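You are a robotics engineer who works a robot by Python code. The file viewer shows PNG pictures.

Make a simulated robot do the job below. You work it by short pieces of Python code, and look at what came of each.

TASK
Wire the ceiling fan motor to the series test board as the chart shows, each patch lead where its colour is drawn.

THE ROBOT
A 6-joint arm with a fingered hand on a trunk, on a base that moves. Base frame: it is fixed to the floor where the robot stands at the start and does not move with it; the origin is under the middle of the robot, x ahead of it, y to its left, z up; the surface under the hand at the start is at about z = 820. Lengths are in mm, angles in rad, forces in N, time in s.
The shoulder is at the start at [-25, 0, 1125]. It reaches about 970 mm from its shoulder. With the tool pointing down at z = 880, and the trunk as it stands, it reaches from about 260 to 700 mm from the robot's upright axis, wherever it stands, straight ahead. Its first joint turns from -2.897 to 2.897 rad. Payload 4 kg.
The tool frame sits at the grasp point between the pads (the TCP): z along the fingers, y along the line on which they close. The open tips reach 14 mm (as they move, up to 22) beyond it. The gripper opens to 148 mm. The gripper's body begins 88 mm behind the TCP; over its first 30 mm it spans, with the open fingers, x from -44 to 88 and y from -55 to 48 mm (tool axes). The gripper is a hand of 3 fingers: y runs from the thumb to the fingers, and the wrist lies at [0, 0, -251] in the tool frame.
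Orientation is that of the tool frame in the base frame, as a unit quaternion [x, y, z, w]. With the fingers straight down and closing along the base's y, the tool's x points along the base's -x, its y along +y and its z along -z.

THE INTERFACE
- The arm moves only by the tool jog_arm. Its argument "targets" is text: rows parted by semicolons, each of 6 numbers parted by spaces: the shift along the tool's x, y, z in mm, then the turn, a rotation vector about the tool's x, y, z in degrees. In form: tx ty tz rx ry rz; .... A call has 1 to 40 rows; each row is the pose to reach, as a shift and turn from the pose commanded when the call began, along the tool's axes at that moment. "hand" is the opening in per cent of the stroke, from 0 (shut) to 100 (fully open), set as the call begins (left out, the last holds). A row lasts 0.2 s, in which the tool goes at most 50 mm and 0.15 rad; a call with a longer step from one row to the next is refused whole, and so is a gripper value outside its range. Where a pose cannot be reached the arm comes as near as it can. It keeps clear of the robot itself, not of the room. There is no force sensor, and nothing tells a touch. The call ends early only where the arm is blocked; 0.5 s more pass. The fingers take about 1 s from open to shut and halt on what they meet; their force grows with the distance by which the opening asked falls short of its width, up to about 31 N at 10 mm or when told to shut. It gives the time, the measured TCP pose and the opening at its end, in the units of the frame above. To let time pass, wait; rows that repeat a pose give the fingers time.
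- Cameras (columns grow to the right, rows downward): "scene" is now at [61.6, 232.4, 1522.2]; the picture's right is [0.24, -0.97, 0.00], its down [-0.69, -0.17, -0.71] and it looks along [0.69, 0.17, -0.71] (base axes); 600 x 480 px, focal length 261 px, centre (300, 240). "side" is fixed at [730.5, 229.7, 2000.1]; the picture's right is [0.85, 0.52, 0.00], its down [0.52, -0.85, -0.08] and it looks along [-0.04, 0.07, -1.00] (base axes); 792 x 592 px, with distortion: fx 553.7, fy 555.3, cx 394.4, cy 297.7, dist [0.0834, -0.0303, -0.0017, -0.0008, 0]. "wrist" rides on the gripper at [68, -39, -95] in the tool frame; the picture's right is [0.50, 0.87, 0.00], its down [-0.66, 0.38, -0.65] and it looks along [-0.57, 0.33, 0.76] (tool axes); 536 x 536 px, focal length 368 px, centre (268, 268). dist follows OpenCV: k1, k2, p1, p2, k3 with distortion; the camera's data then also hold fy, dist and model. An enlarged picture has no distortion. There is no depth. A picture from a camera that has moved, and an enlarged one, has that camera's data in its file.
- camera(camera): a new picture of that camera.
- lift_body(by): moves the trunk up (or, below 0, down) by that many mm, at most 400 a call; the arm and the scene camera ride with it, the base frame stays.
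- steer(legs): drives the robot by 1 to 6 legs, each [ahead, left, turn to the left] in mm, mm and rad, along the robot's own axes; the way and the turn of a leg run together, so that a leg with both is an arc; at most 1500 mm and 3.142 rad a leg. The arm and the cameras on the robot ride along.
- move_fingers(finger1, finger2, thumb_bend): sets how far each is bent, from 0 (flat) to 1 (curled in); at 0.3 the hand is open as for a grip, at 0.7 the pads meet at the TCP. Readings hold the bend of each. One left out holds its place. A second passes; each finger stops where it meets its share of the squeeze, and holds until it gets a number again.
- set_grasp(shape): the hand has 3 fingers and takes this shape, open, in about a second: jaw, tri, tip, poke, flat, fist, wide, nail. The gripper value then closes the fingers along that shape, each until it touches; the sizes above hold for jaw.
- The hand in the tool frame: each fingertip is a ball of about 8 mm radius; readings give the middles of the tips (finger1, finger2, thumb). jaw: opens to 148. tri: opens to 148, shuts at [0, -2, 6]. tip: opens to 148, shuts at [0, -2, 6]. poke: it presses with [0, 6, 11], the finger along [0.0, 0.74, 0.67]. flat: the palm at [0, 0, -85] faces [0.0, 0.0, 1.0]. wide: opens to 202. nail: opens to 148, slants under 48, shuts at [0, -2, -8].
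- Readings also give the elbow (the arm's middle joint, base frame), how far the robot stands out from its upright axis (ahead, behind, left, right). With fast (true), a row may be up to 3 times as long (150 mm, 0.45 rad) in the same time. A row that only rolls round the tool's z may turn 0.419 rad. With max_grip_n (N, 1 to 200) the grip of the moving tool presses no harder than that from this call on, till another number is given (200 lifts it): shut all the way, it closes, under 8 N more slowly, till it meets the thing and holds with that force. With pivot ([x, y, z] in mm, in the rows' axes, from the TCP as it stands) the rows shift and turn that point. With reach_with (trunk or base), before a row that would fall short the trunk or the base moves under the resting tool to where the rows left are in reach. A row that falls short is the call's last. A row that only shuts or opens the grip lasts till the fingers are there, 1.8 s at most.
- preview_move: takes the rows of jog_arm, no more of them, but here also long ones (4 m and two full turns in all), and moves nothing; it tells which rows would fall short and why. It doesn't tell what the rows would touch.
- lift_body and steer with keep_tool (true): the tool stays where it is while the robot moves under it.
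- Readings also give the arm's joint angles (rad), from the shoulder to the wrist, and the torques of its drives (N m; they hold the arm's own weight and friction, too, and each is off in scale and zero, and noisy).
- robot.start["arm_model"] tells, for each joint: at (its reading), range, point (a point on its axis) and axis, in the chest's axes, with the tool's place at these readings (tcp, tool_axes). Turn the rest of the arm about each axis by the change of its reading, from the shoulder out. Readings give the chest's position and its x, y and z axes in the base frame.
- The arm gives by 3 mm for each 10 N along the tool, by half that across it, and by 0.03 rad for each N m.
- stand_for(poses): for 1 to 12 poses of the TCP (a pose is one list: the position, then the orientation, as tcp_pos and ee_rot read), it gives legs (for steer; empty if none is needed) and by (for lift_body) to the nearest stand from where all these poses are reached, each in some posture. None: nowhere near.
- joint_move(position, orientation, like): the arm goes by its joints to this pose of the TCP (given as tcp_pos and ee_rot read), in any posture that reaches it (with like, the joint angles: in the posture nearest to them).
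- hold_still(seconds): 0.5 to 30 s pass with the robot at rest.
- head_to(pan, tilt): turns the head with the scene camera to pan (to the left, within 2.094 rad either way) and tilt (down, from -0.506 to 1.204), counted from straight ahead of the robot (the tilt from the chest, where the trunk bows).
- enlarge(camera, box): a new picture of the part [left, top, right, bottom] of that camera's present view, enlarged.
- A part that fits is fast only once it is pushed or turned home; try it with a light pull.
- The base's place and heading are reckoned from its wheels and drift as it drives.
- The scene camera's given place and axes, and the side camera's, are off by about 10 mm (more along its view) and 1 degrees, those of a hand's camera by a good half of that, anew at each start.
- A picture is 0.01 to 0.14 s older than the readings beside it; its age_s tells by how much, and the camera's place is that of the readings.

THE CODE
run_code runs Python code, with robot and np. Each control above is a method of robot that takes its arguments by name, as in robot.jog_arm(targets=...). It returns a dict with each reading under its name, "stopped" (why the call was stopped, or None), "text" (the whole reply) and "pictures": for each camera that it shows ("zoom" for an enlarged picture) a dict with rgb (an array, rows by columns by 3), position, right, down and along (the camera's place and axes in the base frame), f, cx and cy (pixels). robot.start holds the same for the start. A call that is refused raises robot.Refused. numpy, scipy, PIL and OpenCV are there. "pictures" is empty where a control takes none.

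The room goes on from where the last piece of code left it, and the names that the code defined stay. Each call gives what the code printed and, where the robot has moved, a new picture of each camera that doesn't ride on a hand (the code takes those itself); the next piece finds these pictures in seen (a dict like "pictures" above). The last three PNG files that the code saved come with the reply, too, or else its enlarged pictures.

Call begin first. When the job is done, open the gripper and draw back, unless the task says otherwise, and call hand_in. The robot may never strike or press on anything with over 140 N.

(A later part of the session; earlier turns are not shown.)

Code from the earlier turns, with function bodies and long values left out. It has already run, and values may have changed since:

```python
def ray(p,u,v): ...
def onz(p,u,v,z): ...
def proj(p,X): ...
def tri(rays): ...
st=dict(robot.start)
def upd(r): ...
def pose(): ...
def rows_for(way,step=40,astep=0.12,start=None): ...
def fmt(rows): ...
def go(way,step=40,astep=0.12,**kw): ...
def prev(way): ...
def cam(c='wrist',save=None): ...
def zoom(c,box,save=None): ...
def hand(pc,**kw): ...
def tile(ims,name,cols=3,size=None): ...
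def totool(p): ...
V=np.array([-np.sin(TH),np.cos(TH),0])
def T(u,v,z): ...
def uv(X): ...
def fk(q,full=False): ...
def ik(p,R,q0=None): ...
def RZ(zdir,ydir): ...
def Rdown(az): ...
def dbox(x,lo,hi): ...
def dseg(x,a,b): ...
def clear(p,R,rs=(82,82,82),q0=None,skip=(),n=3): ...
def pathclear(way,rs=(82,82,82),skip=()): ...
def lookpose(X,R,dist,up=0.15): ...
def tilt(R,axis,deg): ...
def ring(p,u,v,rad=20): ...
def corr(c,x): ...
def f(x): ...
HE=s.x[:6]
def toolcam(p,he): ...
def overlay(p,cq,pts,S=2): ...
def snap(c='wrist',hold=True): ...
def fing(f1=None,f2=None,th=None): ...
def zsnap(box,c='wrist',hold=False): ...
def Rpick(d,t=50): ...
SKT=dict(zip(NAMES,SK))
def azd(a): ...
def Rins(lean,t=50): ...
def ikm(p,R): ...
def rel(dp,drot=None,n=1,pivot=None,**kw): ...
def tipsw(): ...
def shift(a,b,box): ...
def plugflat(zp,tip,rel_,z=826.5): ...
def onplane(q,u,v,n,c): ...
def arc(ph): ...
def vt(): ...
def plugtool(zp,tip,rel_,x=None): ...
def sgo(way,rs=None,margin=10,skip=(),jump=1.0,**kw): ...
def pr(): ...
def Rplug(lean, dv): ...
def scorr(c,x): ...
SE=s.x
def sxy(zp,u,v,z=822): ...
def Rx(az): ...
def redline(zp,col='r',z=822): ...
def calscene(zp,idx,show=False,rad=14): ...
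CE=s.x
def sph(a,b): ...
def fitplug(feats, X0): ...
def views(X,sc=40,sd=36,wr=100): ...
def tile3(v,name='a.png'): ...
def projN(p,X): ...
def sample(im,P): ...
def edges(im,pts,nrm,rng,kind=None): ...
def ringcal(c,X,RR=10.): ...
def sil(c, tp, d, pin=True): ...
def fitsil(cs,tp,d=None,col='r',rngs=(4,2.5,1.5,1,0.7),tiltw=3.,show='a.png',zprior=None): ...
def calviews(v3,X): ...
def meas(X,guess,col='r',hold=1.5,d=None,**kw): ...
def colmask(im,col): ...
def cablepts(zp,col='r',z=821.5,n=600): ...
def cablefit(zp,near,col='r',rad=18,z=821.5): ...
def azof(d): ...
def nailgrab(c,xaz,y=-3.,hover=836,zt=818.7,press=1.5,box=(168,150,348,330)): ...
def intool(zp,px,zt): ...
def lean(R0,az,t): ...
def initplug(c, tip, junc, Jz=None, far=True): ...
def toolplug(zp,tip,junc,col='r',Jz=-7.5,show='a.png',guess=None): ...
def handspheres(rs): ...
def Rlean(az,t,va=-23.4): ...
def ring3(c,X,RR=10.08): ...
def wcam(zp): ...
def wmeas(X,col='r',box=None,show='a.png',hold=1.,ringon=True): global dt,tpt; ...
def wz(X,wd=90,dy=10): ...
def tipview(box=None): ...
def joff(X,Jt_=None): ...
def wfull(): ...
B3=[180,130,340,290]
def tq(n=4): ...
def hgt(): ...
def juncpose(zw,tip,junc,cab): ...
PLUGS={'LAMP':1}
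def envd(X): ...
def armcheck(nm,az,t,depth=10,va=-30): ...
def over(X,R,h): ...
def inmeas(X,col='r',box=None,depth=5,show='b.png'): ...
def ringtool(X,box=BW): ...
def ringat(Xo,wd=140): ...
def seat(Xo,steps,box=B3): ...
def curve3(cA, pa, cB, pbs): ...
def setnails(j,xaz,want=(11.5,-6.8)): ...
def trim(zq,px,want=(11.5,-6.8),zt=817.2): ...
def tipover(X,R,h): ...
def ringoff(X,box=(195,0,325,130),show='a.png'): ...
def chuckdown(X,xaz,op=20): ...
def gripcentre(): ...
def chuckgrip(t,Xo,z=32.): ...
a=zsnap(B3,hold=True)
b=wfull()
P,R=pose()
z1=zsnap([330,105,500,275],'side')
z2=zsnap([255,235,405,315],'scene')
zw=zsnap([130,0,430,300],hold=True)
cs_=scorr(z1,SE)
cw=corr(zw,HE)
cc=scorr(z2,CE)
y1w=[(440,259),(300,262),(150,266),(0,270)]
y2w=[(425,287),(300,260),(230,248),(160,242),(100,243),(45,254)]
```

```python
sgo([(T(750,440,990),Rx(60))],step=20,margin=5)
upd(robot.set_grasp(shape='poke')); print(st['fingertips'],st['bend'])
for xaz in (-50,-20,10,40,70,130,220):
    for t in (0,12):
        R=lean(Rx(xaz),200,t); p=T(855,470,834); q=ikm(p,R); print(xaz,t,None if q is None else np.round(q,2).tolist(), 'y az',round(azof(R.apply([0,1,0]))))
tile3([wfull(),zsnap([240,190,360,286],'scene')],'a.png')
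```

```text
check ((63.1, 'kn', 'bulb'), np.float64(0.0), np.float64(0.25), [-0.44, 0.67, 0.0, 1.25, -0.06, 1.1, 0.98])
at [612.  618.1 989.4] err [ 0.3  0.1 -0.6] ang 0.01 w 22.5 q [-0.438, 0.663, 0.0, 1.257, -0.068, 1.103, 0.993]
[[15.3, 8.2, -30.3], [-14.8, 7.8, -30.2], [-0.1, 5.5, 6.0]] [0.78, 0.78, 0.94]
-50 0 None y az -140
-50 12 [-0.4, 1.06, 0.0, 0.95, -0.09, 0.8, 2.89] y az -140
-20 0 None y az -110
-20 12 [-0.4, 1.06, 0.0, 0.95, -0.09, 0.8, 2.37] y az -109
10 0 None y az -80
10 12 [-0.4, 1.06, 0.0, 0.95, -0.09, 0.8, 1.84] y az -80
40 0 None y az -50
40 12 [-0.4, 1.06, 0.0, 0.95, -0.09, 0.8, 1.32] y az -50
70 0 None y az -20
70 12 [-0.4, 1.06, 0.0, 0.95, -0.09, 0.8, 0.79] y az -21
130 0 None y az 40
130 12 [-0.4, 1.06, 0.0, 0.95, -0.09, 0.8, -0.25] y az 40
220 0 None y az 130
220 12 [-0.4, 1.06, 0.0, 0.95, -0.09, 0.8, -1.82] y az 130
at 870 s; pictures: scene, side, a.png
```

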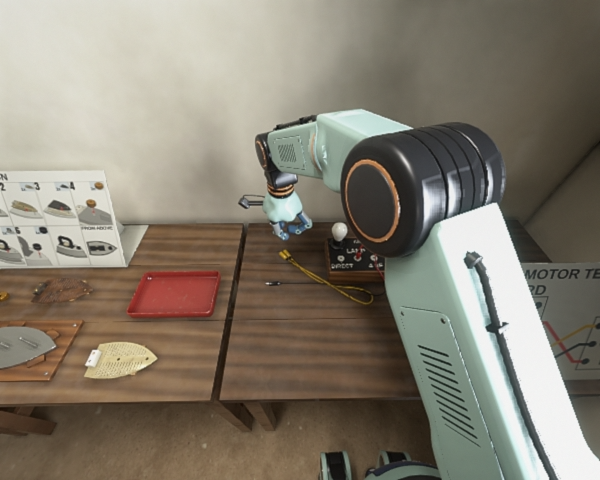

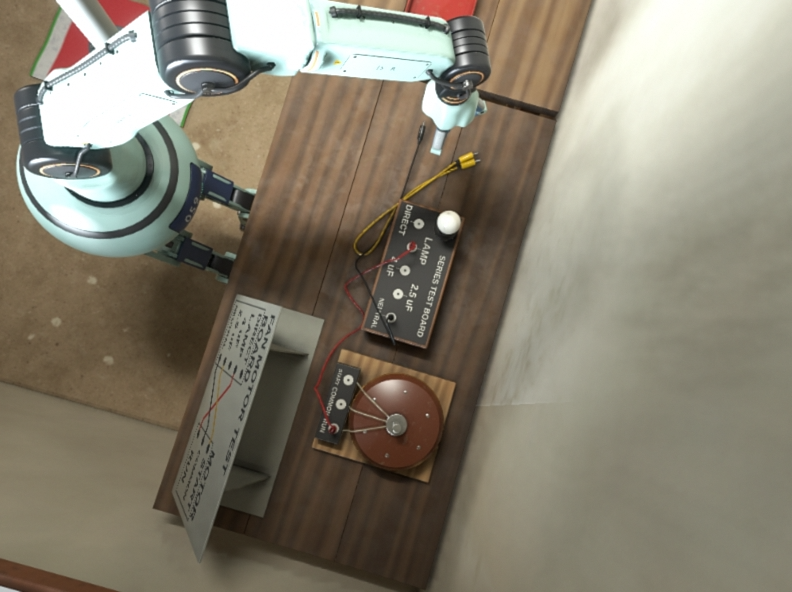

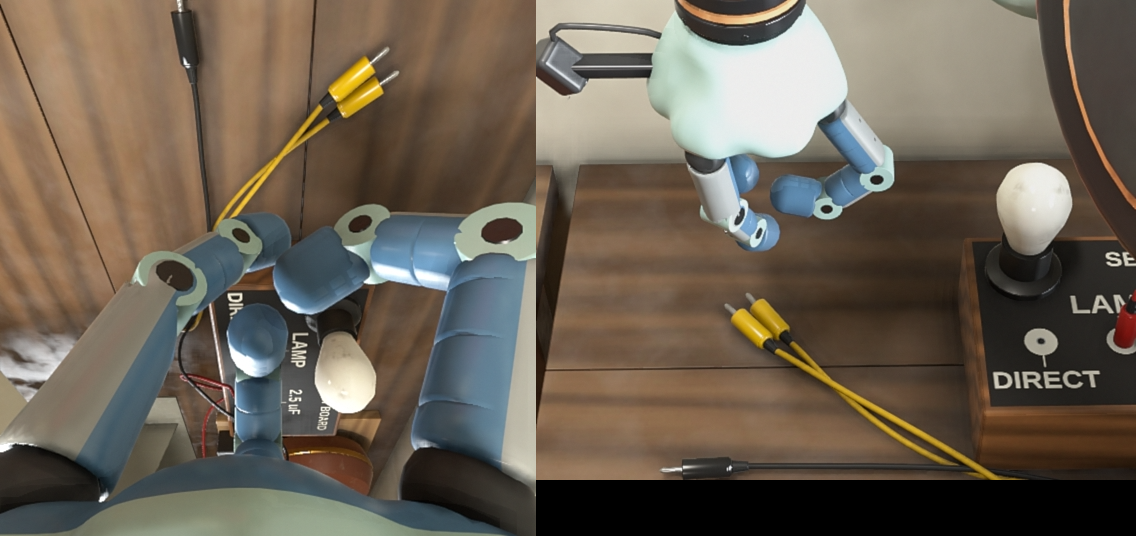

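```python
RP=lean(Rx(-35),200,15); BALL=np.array([0,5.5,6.])
def ballat(u,v,z): return T(u,v,z)-RP.apply(BALL)
def ballnow(): P,R=pose(); return uv(P+R.apply(np.array(st['fingertips'][2])))
way=[(ballat(830,470,960),RP),(ballat(857,468,880),RP),(ballat(857,468,850),RP)]
sgo(way,rs=(20,20,8),step=20,astep=0.12,margin=5); print(ballnow())
zw=zsnap([140,80,380,320],hold=True); tile3([wfull(),zw,zsnap([255,225,315,273],'scene')],'a.png')
```

```text
check ((18.5, 'tip', 'table'), np.float64(0.0), np.float64(0.24), [-0.41, 1.0, 0.0, 1.02, -0.1, 0.74, 2.64])
at [706.9 677.2 858.9] err [-1.5  0.4  1.9] ang 0.005 w 0.0 q [-0.408, 0.991, 0.0, 1.031, -0.099, 0.735, 2.639]
[858.5 473.8 853.9]
at 875 s; pictures: scene, side, a.png
```

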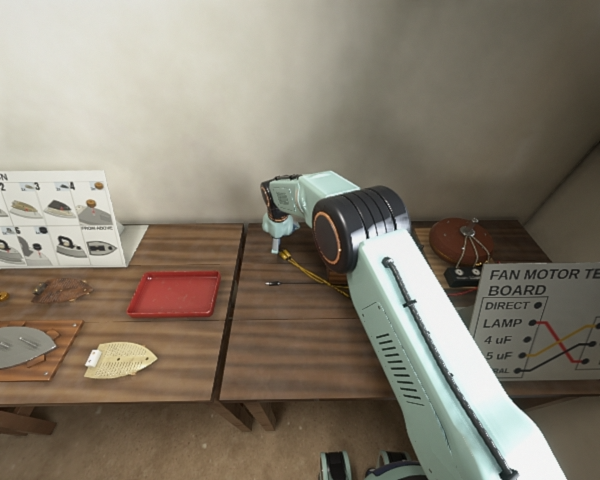

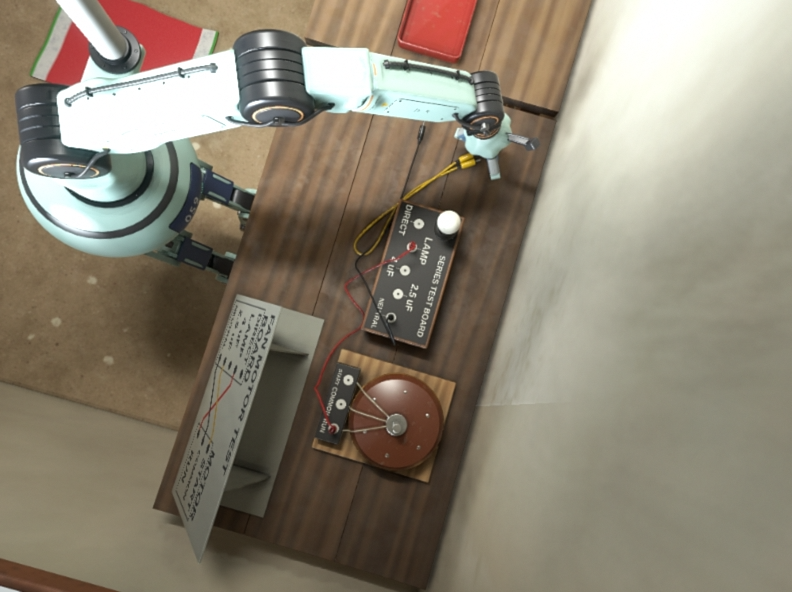

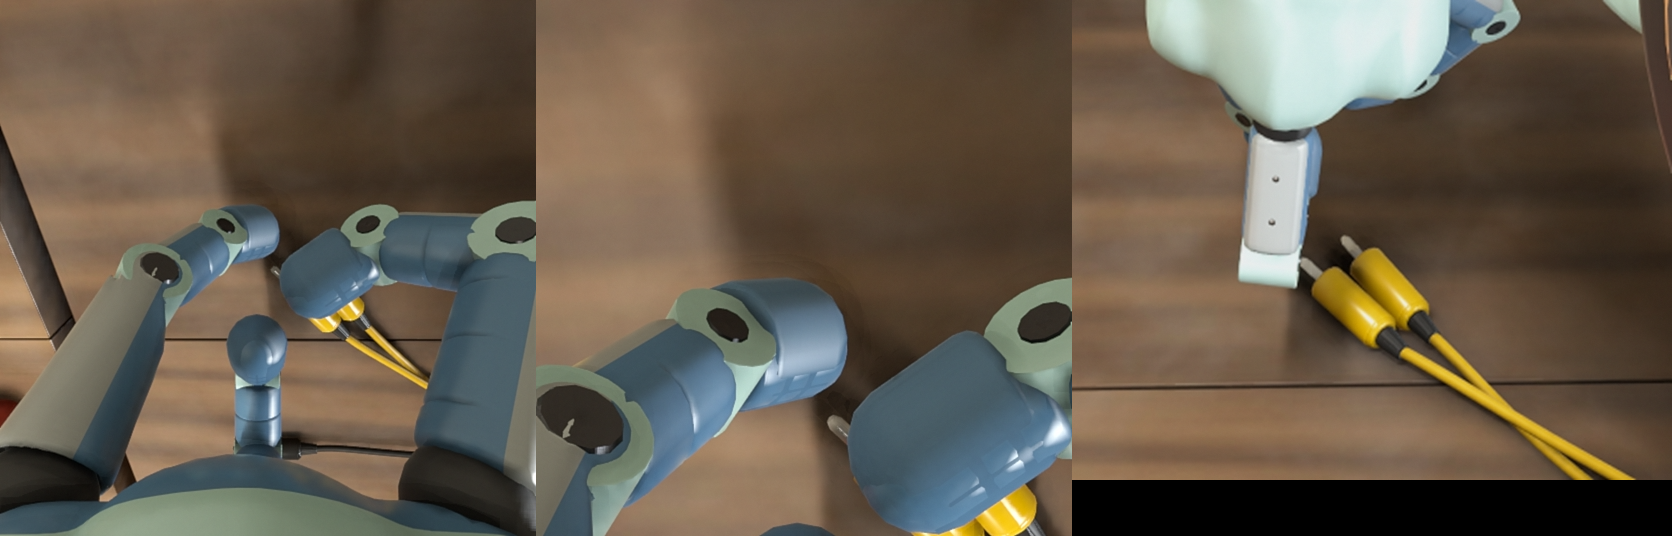

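```python
print(st['fingertips']); BALL=np.array(st['fingertips'][2])
print('y1 tip',uv(onz(corr(zw,HE),831-536,418,826.3)))
go([(ballat(857,467.5,845),RP)],step=10); b=ballnow(); rel([0,0,829.3-b[2]],n=3); print(ballnow(),st['joint torques'][:4])
ims=[zsnap([255,225,315,273],'scene')]
rel(-14*azd(35.5),n=4); ims.append(zsnap([255,225,315,273],'scene',hold=True))
rel(-13*azd(35.5),n=4); ims.append(zsnap([255,225,315,273],'scene',hold=True)); print(ballnow())
tile3(ims,'a.png'); tile3([wfull()],'b.png')
```

```text
[[15.5, 8.5, -33.0], [-15.4, 8.8, -33.6], [-0.4, -0.5, 5.2]]
y1 tip [834.7 471.3 826.3]
at [708.  669.8 850.8] err [ 0.9 -0.9  0.8] ang 0.005 w 0.0 q [-0.4, 0.991, 0.0, 1.058, -0.096, 0.707, 2.63]
[857.1 466.  830.7] [-1.49, -23.29, -0.38, -6.03]
[835.5 451.3 829.5]
at 880 s; pictures: scene, side, a.png, b.png
```

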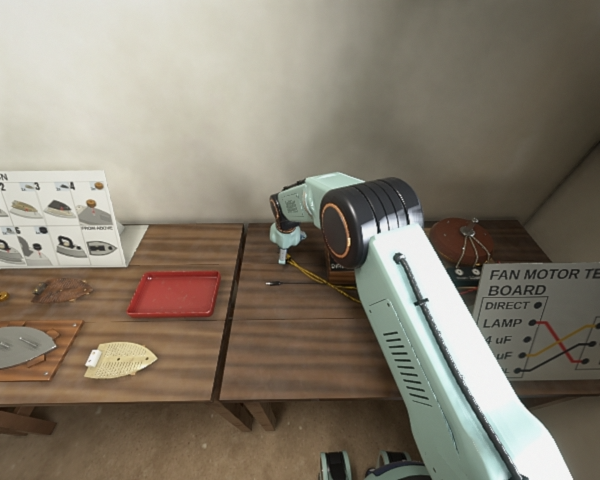

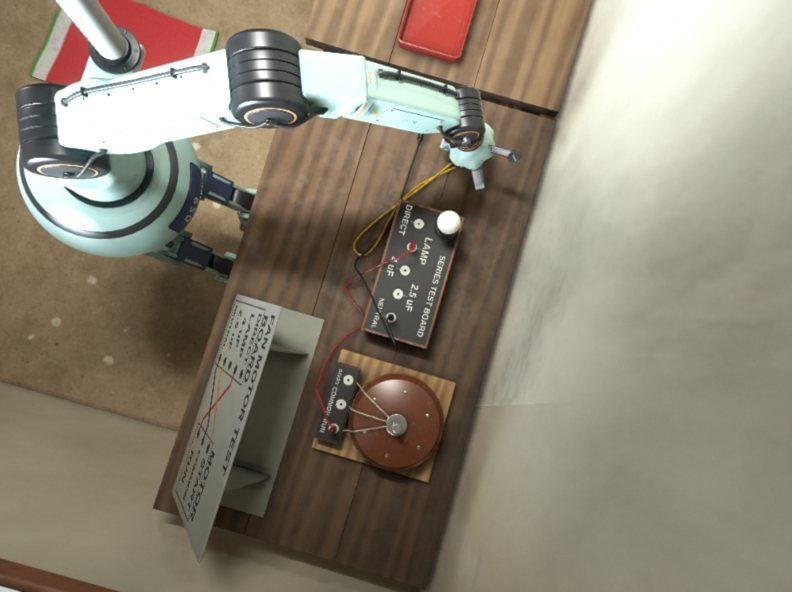

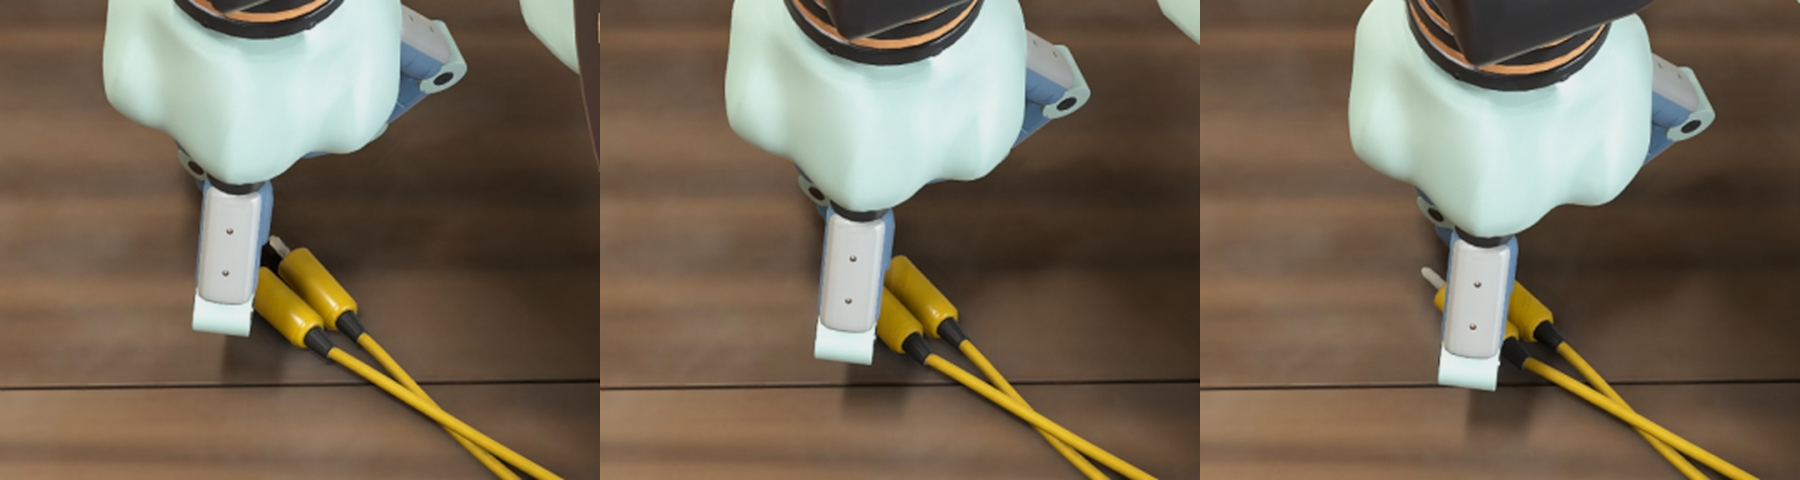

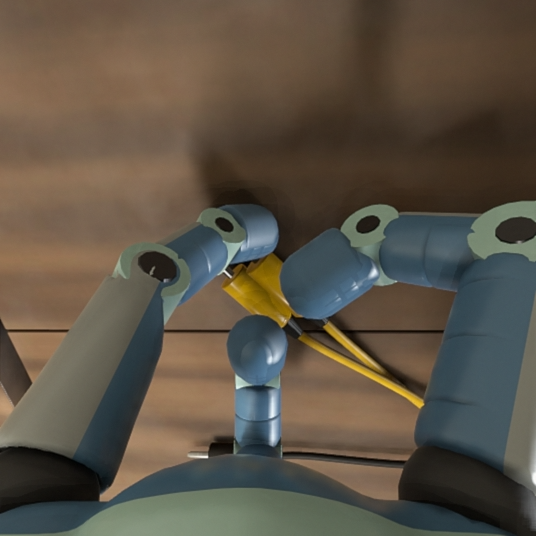

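```python
ims=[]
rel(-6*azd(35.5)+4*azd(128),n=3); ims.append(wfull())
rel(14*azd(145),n=5); ims.append(wfull())
rel(16*azd(160),n=5); ims.append(wfull()); print(ballnow())
tile3(ims,'a.png'); tile3([zsnap([255,225,315,273],'scene')],'b.png')
```

```text
[804.9 463.8 831.1]
at 884 s; pictures: scene, side, a.png, b.png
```

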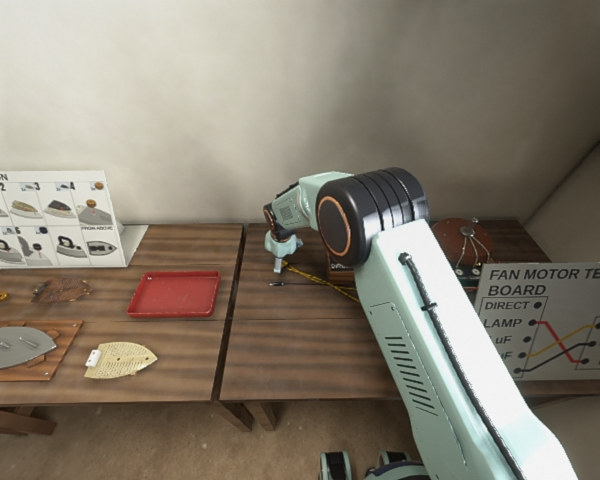

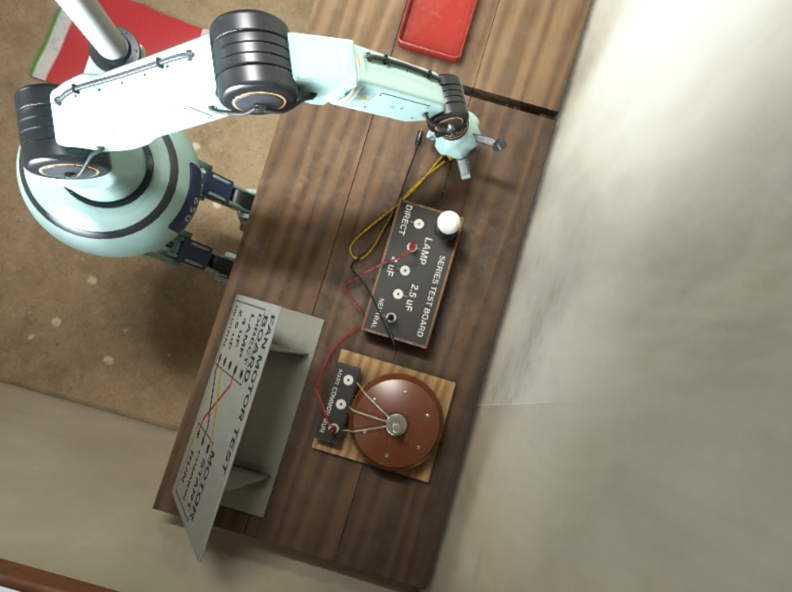

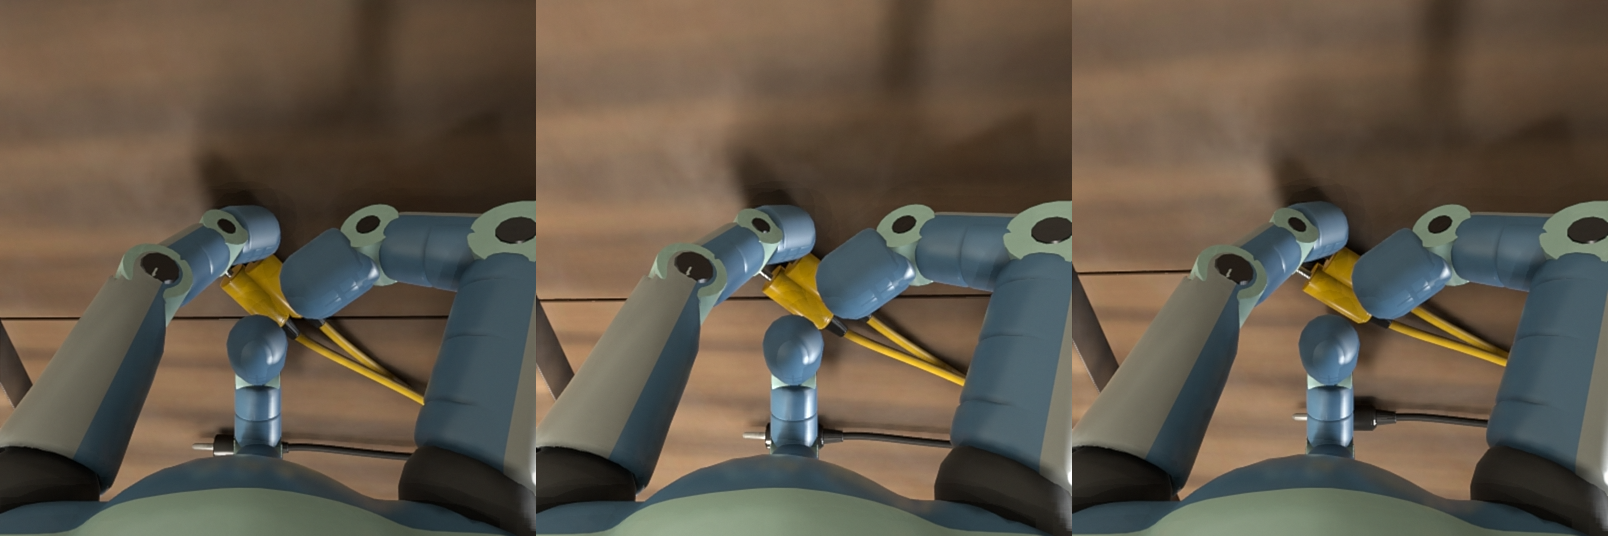

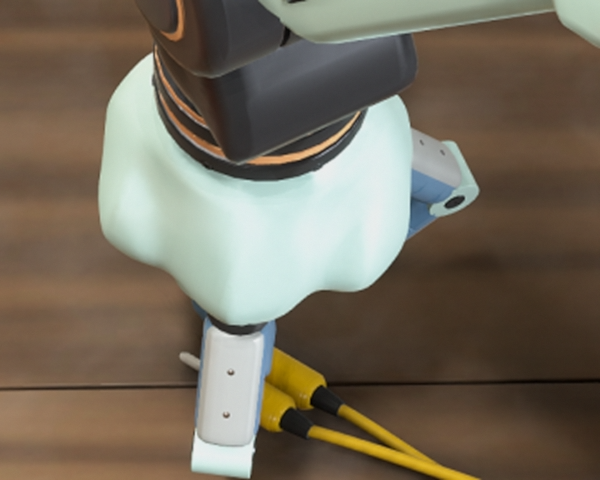

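```python
rel(6*azd(-20)+[0,0,4],n=2); rel([0,0,50],n=4)
P,R=pose(); go([(P-45*azd(0)+30*V,R)],step=20)
zw=zsnap([150,0,450,300],hold=True); tile3([wfull(),zw],'a.png')
```

```text
at [610.2 670.5 887.9] err [1.4 1.4 0.6] ang 0.002 w 0.0 q [-0.506, 0.744, 0.0, 1.475, -0.19, 0.553, 2.819]
at 887 s; pictures: scene, side, a.png
```

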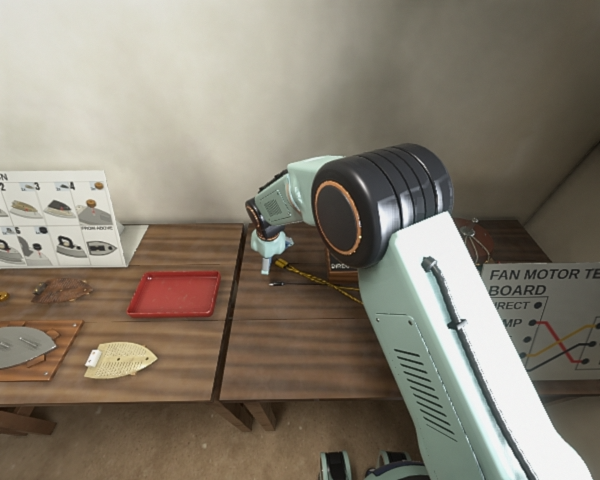

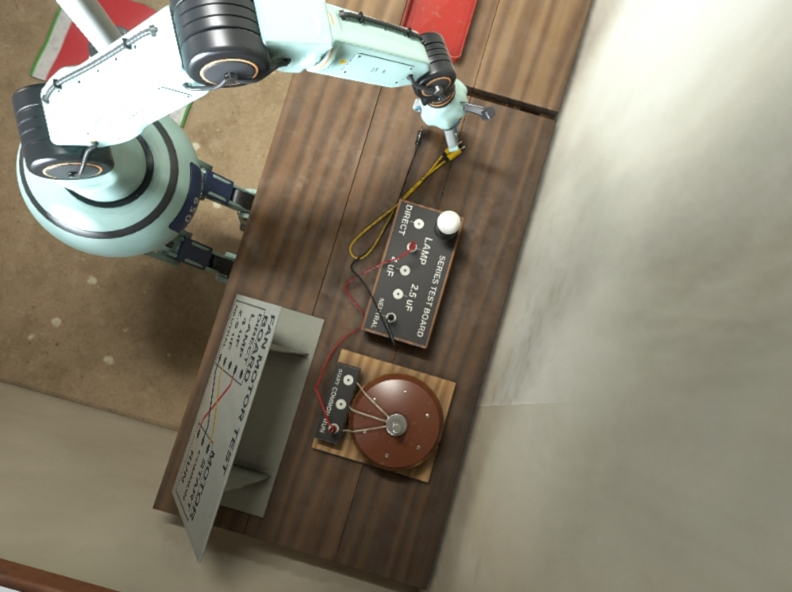

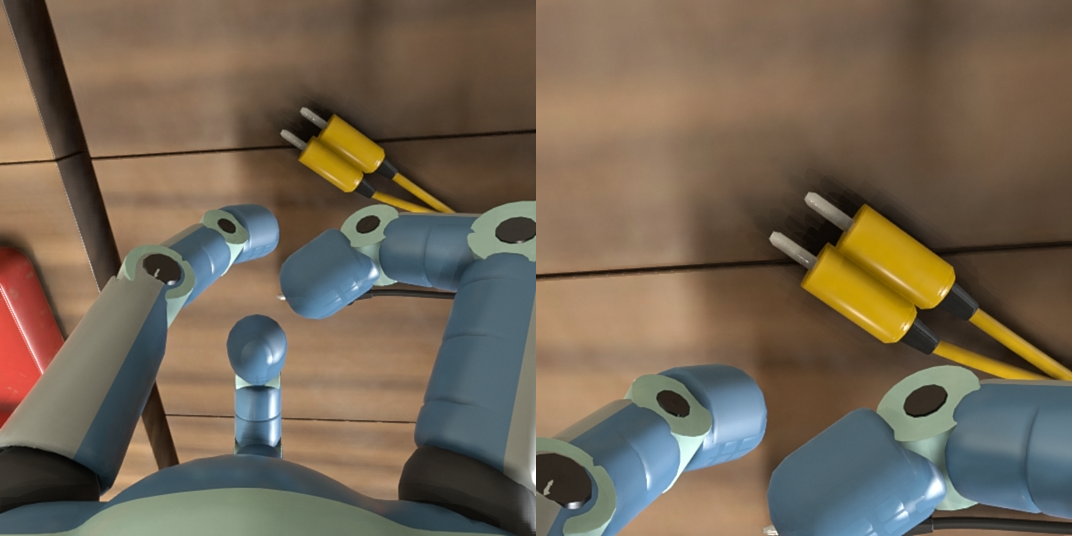

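```python
j1,d1,_=juncpose(zw,(770-536,236),(934-536,346),(990-536,368))
j2,d2,_=juncpose(zw,(806-536,196),(973-536,314),(1030-536,352))
BALL=np.array(st['fingertips'][2]); print(BALL)
b1=uv(j1+d1*30+1.0*azd(azof(d1)-90))
go([(ballat(b1[0],b1[1],870),RP),(ballat(b1[0],b1[1],846),RP)],step=15); print(ballnow(),b1,st['joint torques'][:4])
zq=zsnap([190,150,350,310],hold=True); tile3([wfull(),zq,zsnap([255,235,315,283],'scene')],'a.png')
```

```text
tip [794.6 485.7 826. ] junc [763.2 441.9 825.5] len 53.9 plug az 54.3 cable az -115.9 dist 18.4
tip [803.7 476.  826. ] junc [771.6 432.2 825.5] len 54.3 plug az 53.8 cable az -125.5 dist 21.0
[-0.3  0.   6.2]
at [632.7 649.2 850.2] err [-1.7 -0.7 -1.8] ang 0.004 w 0.0 q [-0.447, 0.815, 0.0, 1.449, -0.159, 0.503, 2.742]
[779.6 465.5 844.2] [781.5 465.7 825.8] [-1.13, -23.93, -0.13, -5.5]
at 889 s; pictures: scene, side, a.png
```

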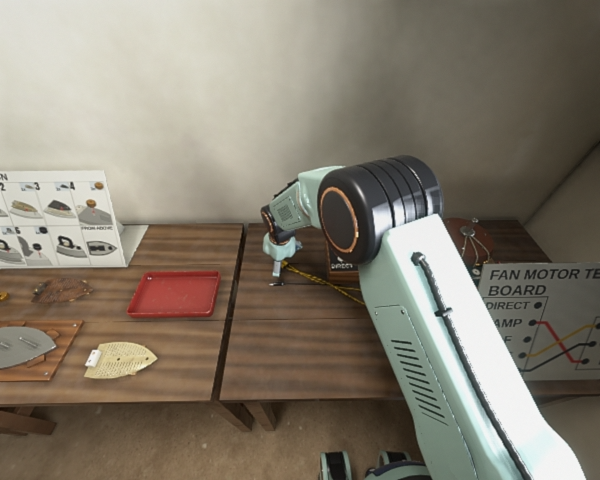

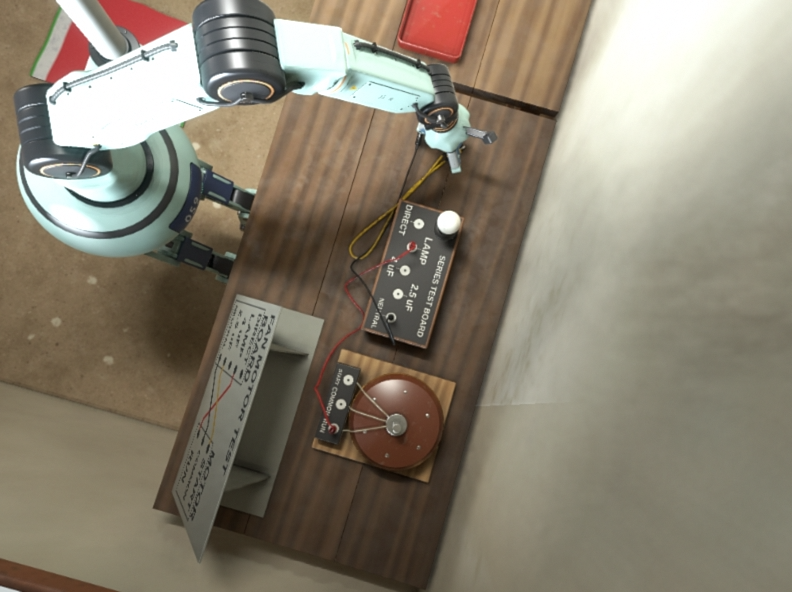

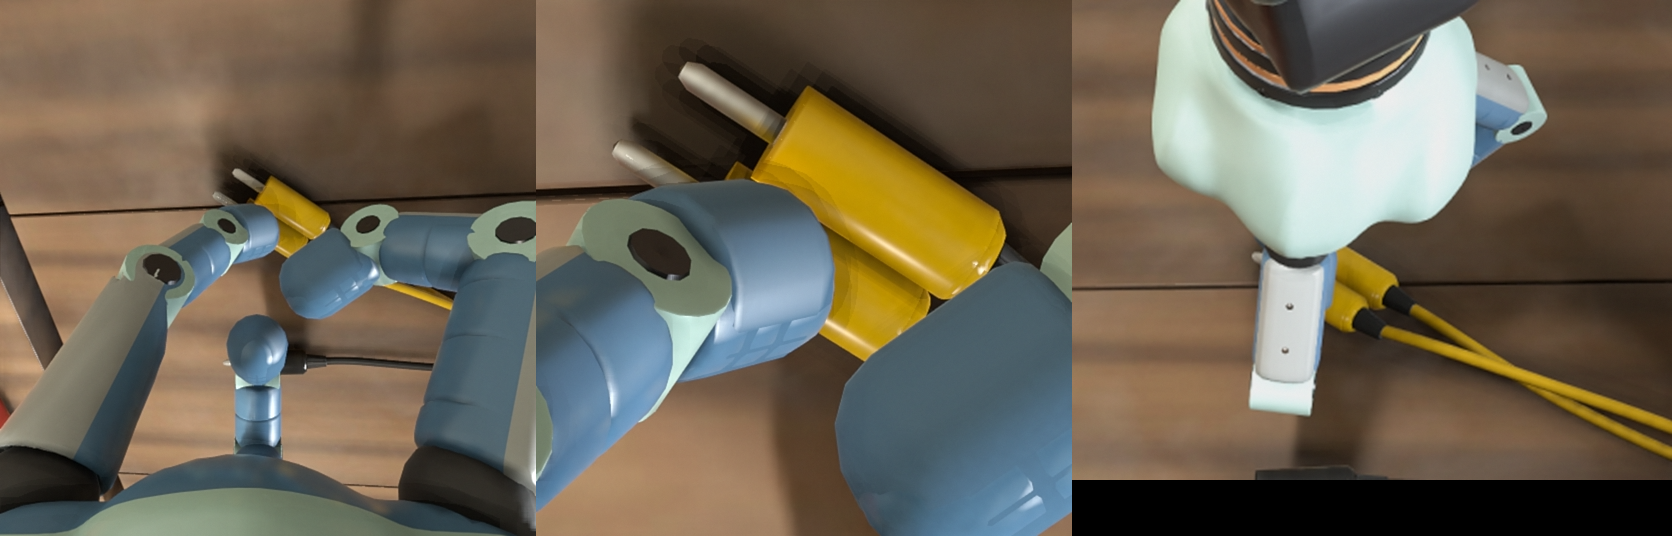

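```python
q=corr(zq,HE); t1=onz(q,615-536,148,826.3); t2=onz(q,682-536,68,826.3); r2=onz(q,965-536,238,826.3); d2=(t2-r2)/np.linalg.norm(t2-r2)
P,R=pose(); B=P+R.apply(np.array(st['fingertips'][2])); az=azof(d2); rt=azd(az-90)
print('az',az,'ball lateral to y1 (right +)',(B-t1)@rt,'along',(B-t1)@d2,'y2-y1',(t2-t1)@rt,'z',B[2])
rel((0.8-(B-t1)@rt)*rt); b=ballnow(); rel([0,0,839.3-b[2]],n=3); upd(robot.hold_still(seconds=0.5)); print(ballnow(),st['joint torques'][:4])
ims=[wfull()]
rel(-20*azd(az+4),n=6); ims.append(wfull()); print(ballnow(),st['joint torques'][:4])
tile3(ims,'a.png')
```

```text
az 55.89276506337833 ball lateral to y1 (right +) -1.8677319512344492 along -24.567129229124742 y2-y1 12.979057590108864 z 844.5660122492241
[783.9 465.3 842.7] [-1.72, -20.02, -0.76, -3.74]
[772.2 445.7 841.8] [-0.5, -21.59, -0.1, -5.4]
at 893 s; pictures: scene, side, a.png
```

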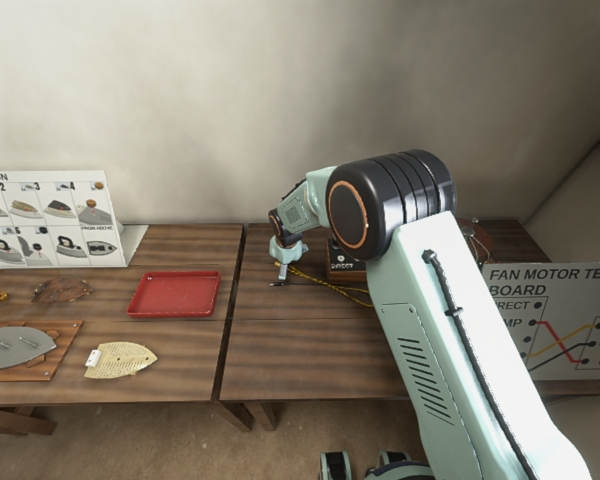

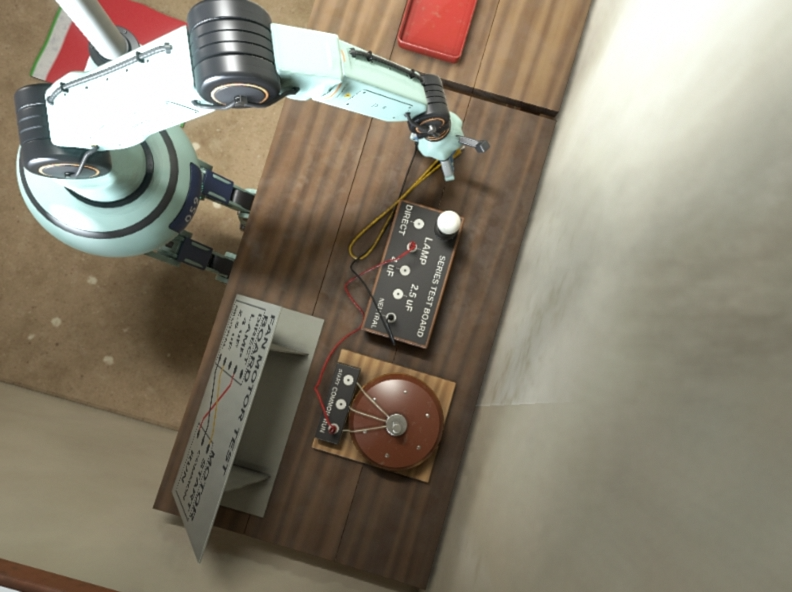

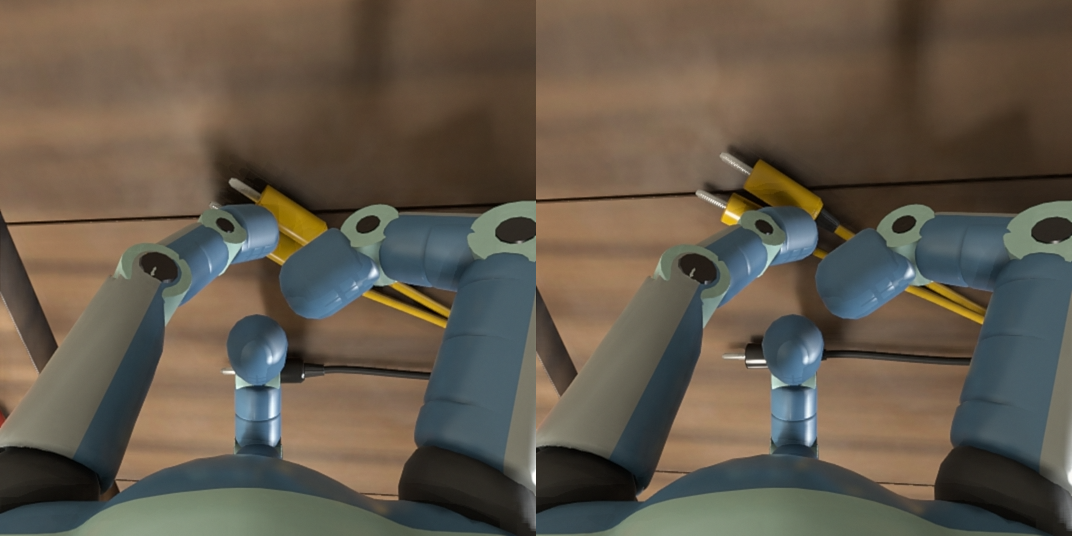

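```python
rel([0,0,30],n=3); P,R=pose(); go([(P-15*azd(0)+15*V,R)],step=20)
zw=zsnap([190,70,390,270],hold=True); tile3([wfull(),zw],'a.png')
```

```text
at [612.9 640.6 874.8] err [-0.9  0.4 -0.9] ang 0.005 w 0.0 q [-0.461, 0.724, 0.0, 1.553, -0.176, 0.489, 2.772]
at 895 s; pictures: scene, side, a.png
```

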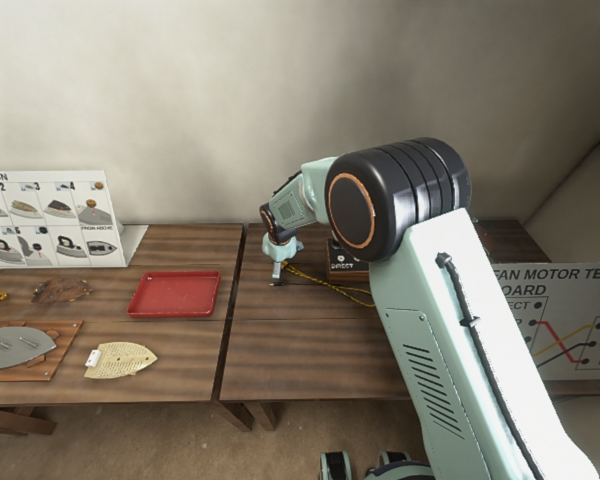

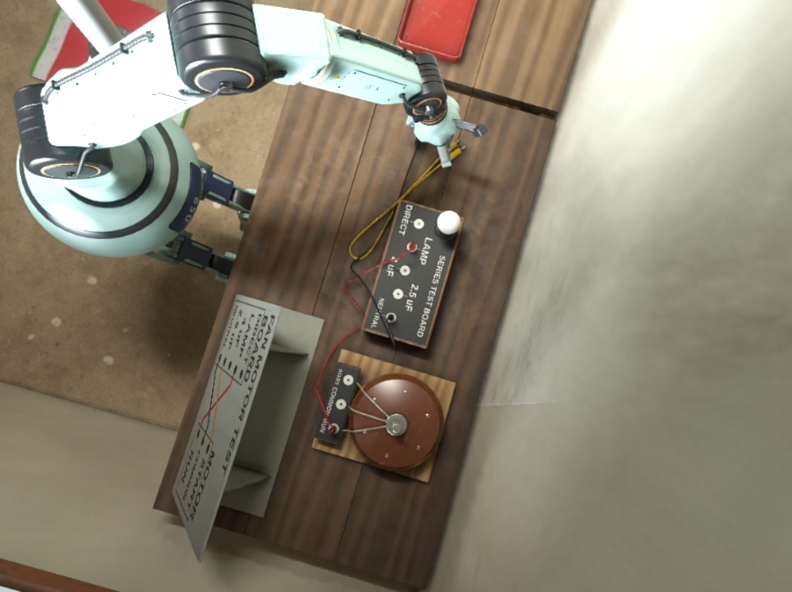

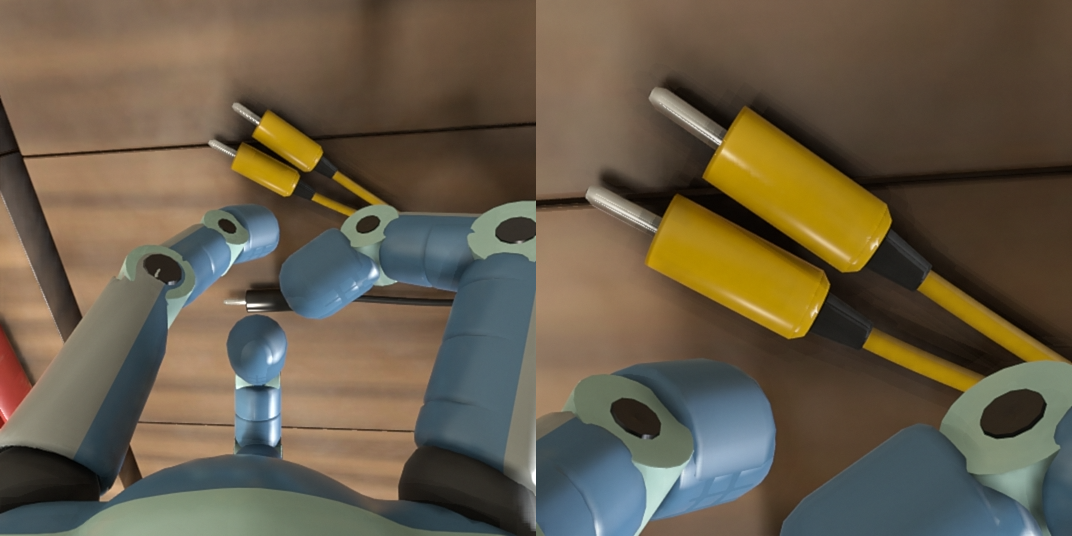

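```python
j1,d1,_=juncpose(zw,(587-536,190),(867-536,336),(930-536,368))
j2,d2,_=juncpose(zw,(652-536,92),(925-536,280),(990-536,322))
mid=(j1+54*d1+j2+54*d2)/2; dm=(d1+d2)/np.linalg.norm(d1+d2); az=azof(dm); BALL=np.array(st['fingertips'][2])
s0=uv(mid+dm*10)
go([(ballat(s0[0],s0[1],865),RP),(ballat(s0[0],s0[1],845),RP)],step=15); b=ballnow(); rel(T(s0[0],s0[1],829.5)-T(*b),n=3); print(ballnow(),s0)
zq=zsnap([190,160,350,320],hold=True); ims=[zq]
tile3([wfull(),zq],'a.png')
```

```text
tip [789.2 488.  826. ] junc [761.8 441.2 825.5] len 54.2 plug az 59.7 cable az -122.9 dist 13.8
tip [803.6 475.1 826. ] junc [771.2 431.2 825.5] len 54.6 plug az 53.6 cable az -126.7 dist 14.8
at [647.2 678.3 851.7] err [-0.4  0.2 -0.2] ang 0.003 w 0.0 q [-0.469, 0.881, 0.0, 1.3, -0.154, 0.585, 2.751]
[801.7 490.5 828.5] [801.7 489.5 826.1]
at 898 s; pictures: scene, side, a.png
```

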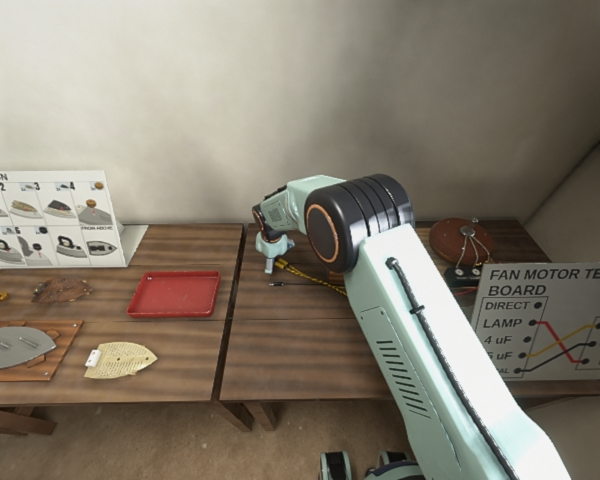

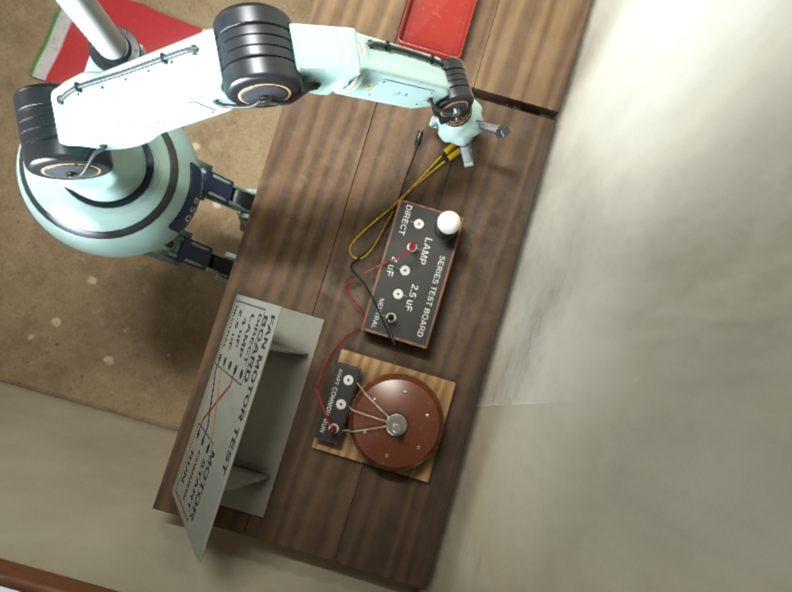

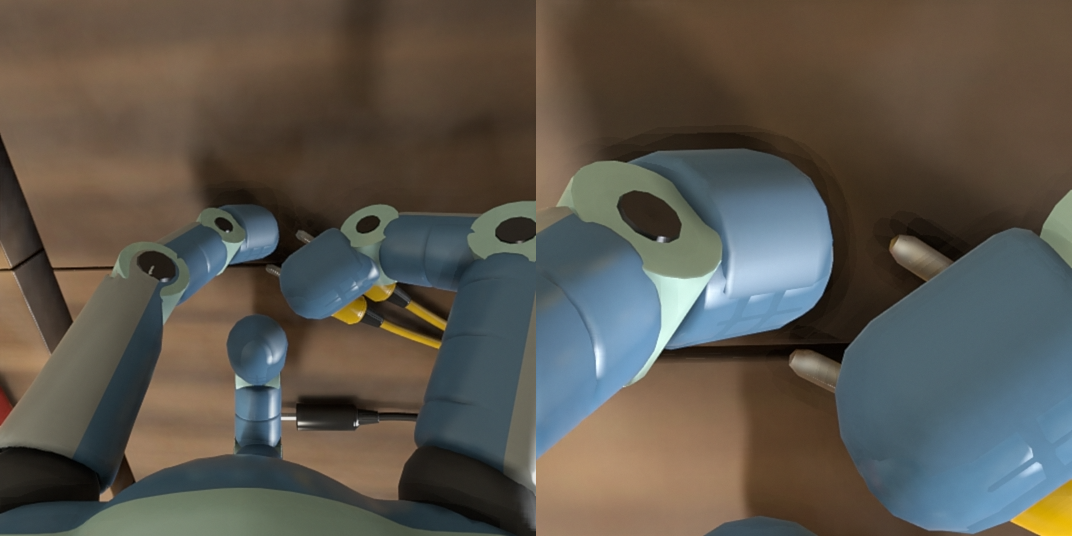

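```python
ims=[]; rt=azd(az-90)
rel([0,0,0.6]); rel(-16*dm,n=5); ims.append(wfull())
rel(12*rt-3*dm,n=4); ims.append(wfull())
rel(4*rt-14*dm,n=5); ims.append(wfull())
tile3(ims,'a.png'); print(ballnow()); tile3([zsnap([255,235,315,283],'scene')],'b.png')
```

```text
[797.1 454.3 830.5]
at 903 s; pictures: scene, side, a.png, b.png
```

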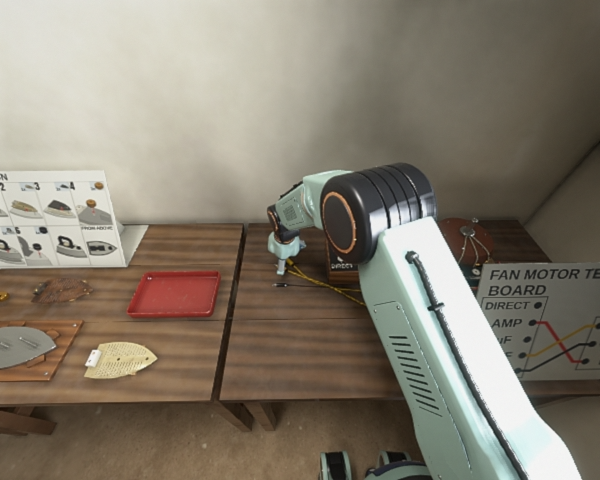

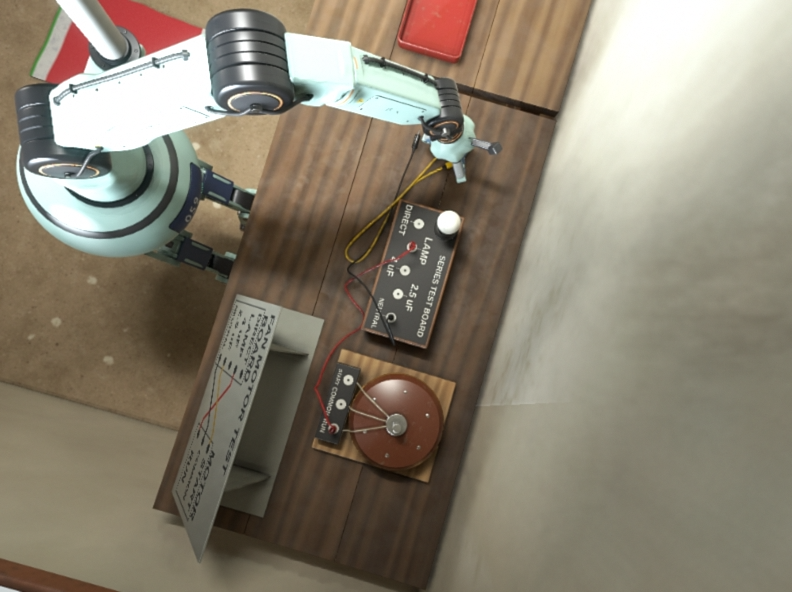

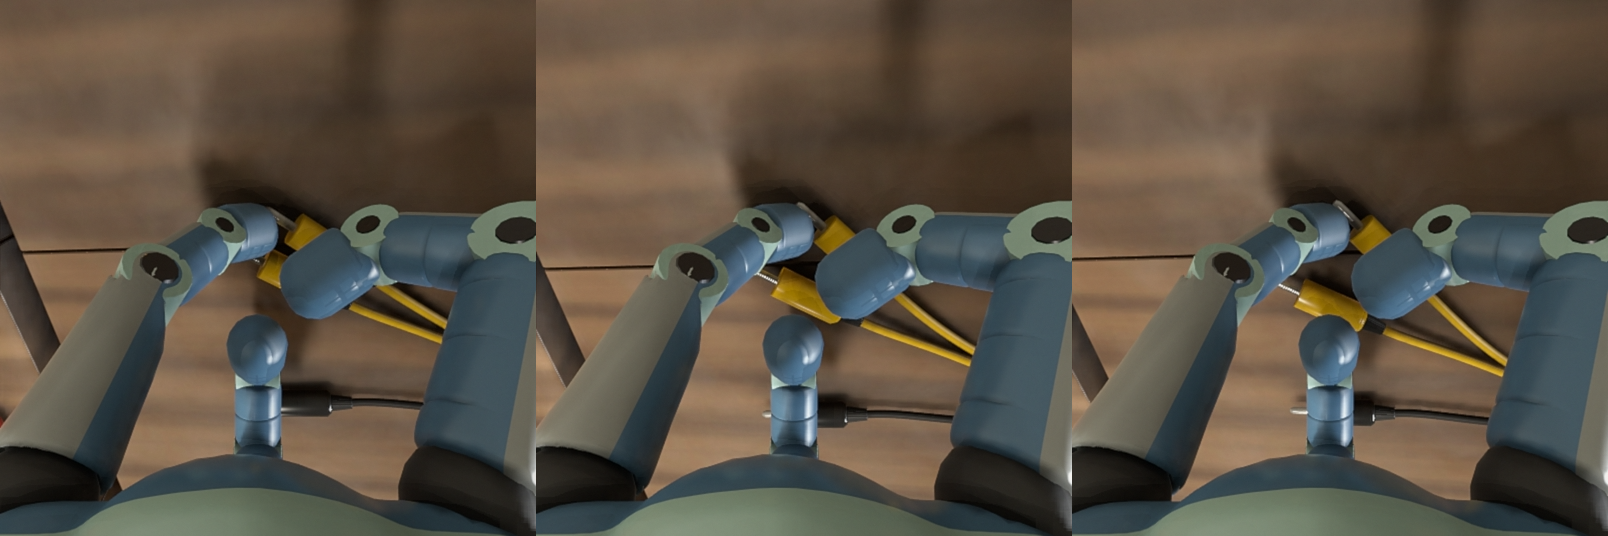

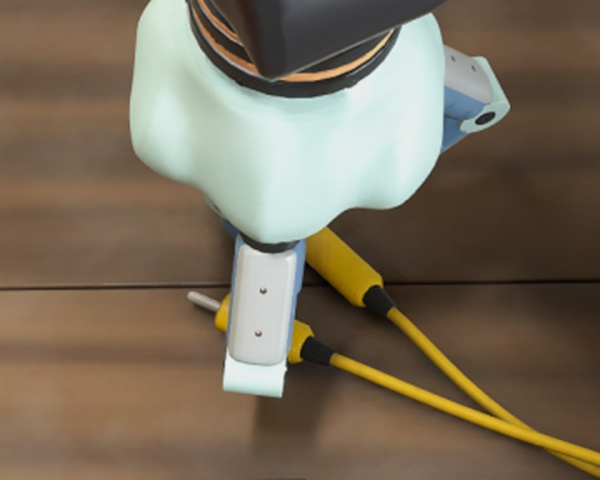

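```python
ims=[]
rel(7*azd(135)+2*azd(45),n=3); rel(-27*azd(47),n=6); ims.append(wfull())
rel(18*azd(-38),n=5); ims.append(wfull())
rel(18*azd(-42),n=5); ims.append(wfull())
tile3(ims,'a.png'); print(ballnow())
rel(5*azd(135)+[0,0,5],n=2); rel([0,0,110],n=5)
sgo([(T(700,520,1020),Rx(30))],rs=(20,20,8),step=25,astep=0.12)
z1=zsnap([330,105,500,275],'side'); tile3([z1],'b.png')
```

```text
[802.4 416.6 828.8]
check ((98.3, 'kn', 'bulb'), np.float64(0.0), np.float64(0.21), [-0.6, 0.62, 0.0, 1.26, -0.08, 1.15, 1.67])
at [ 543.   684.9 1017.3] err [ 0.2  2.4 -2.7] ang 0.003 w 0.0 q [-0.6, 0.634, 0.0, 1.246, -0.082, 1.155, 1.674]
at 913 s; pictures: scene, side, a.png, b.png
```

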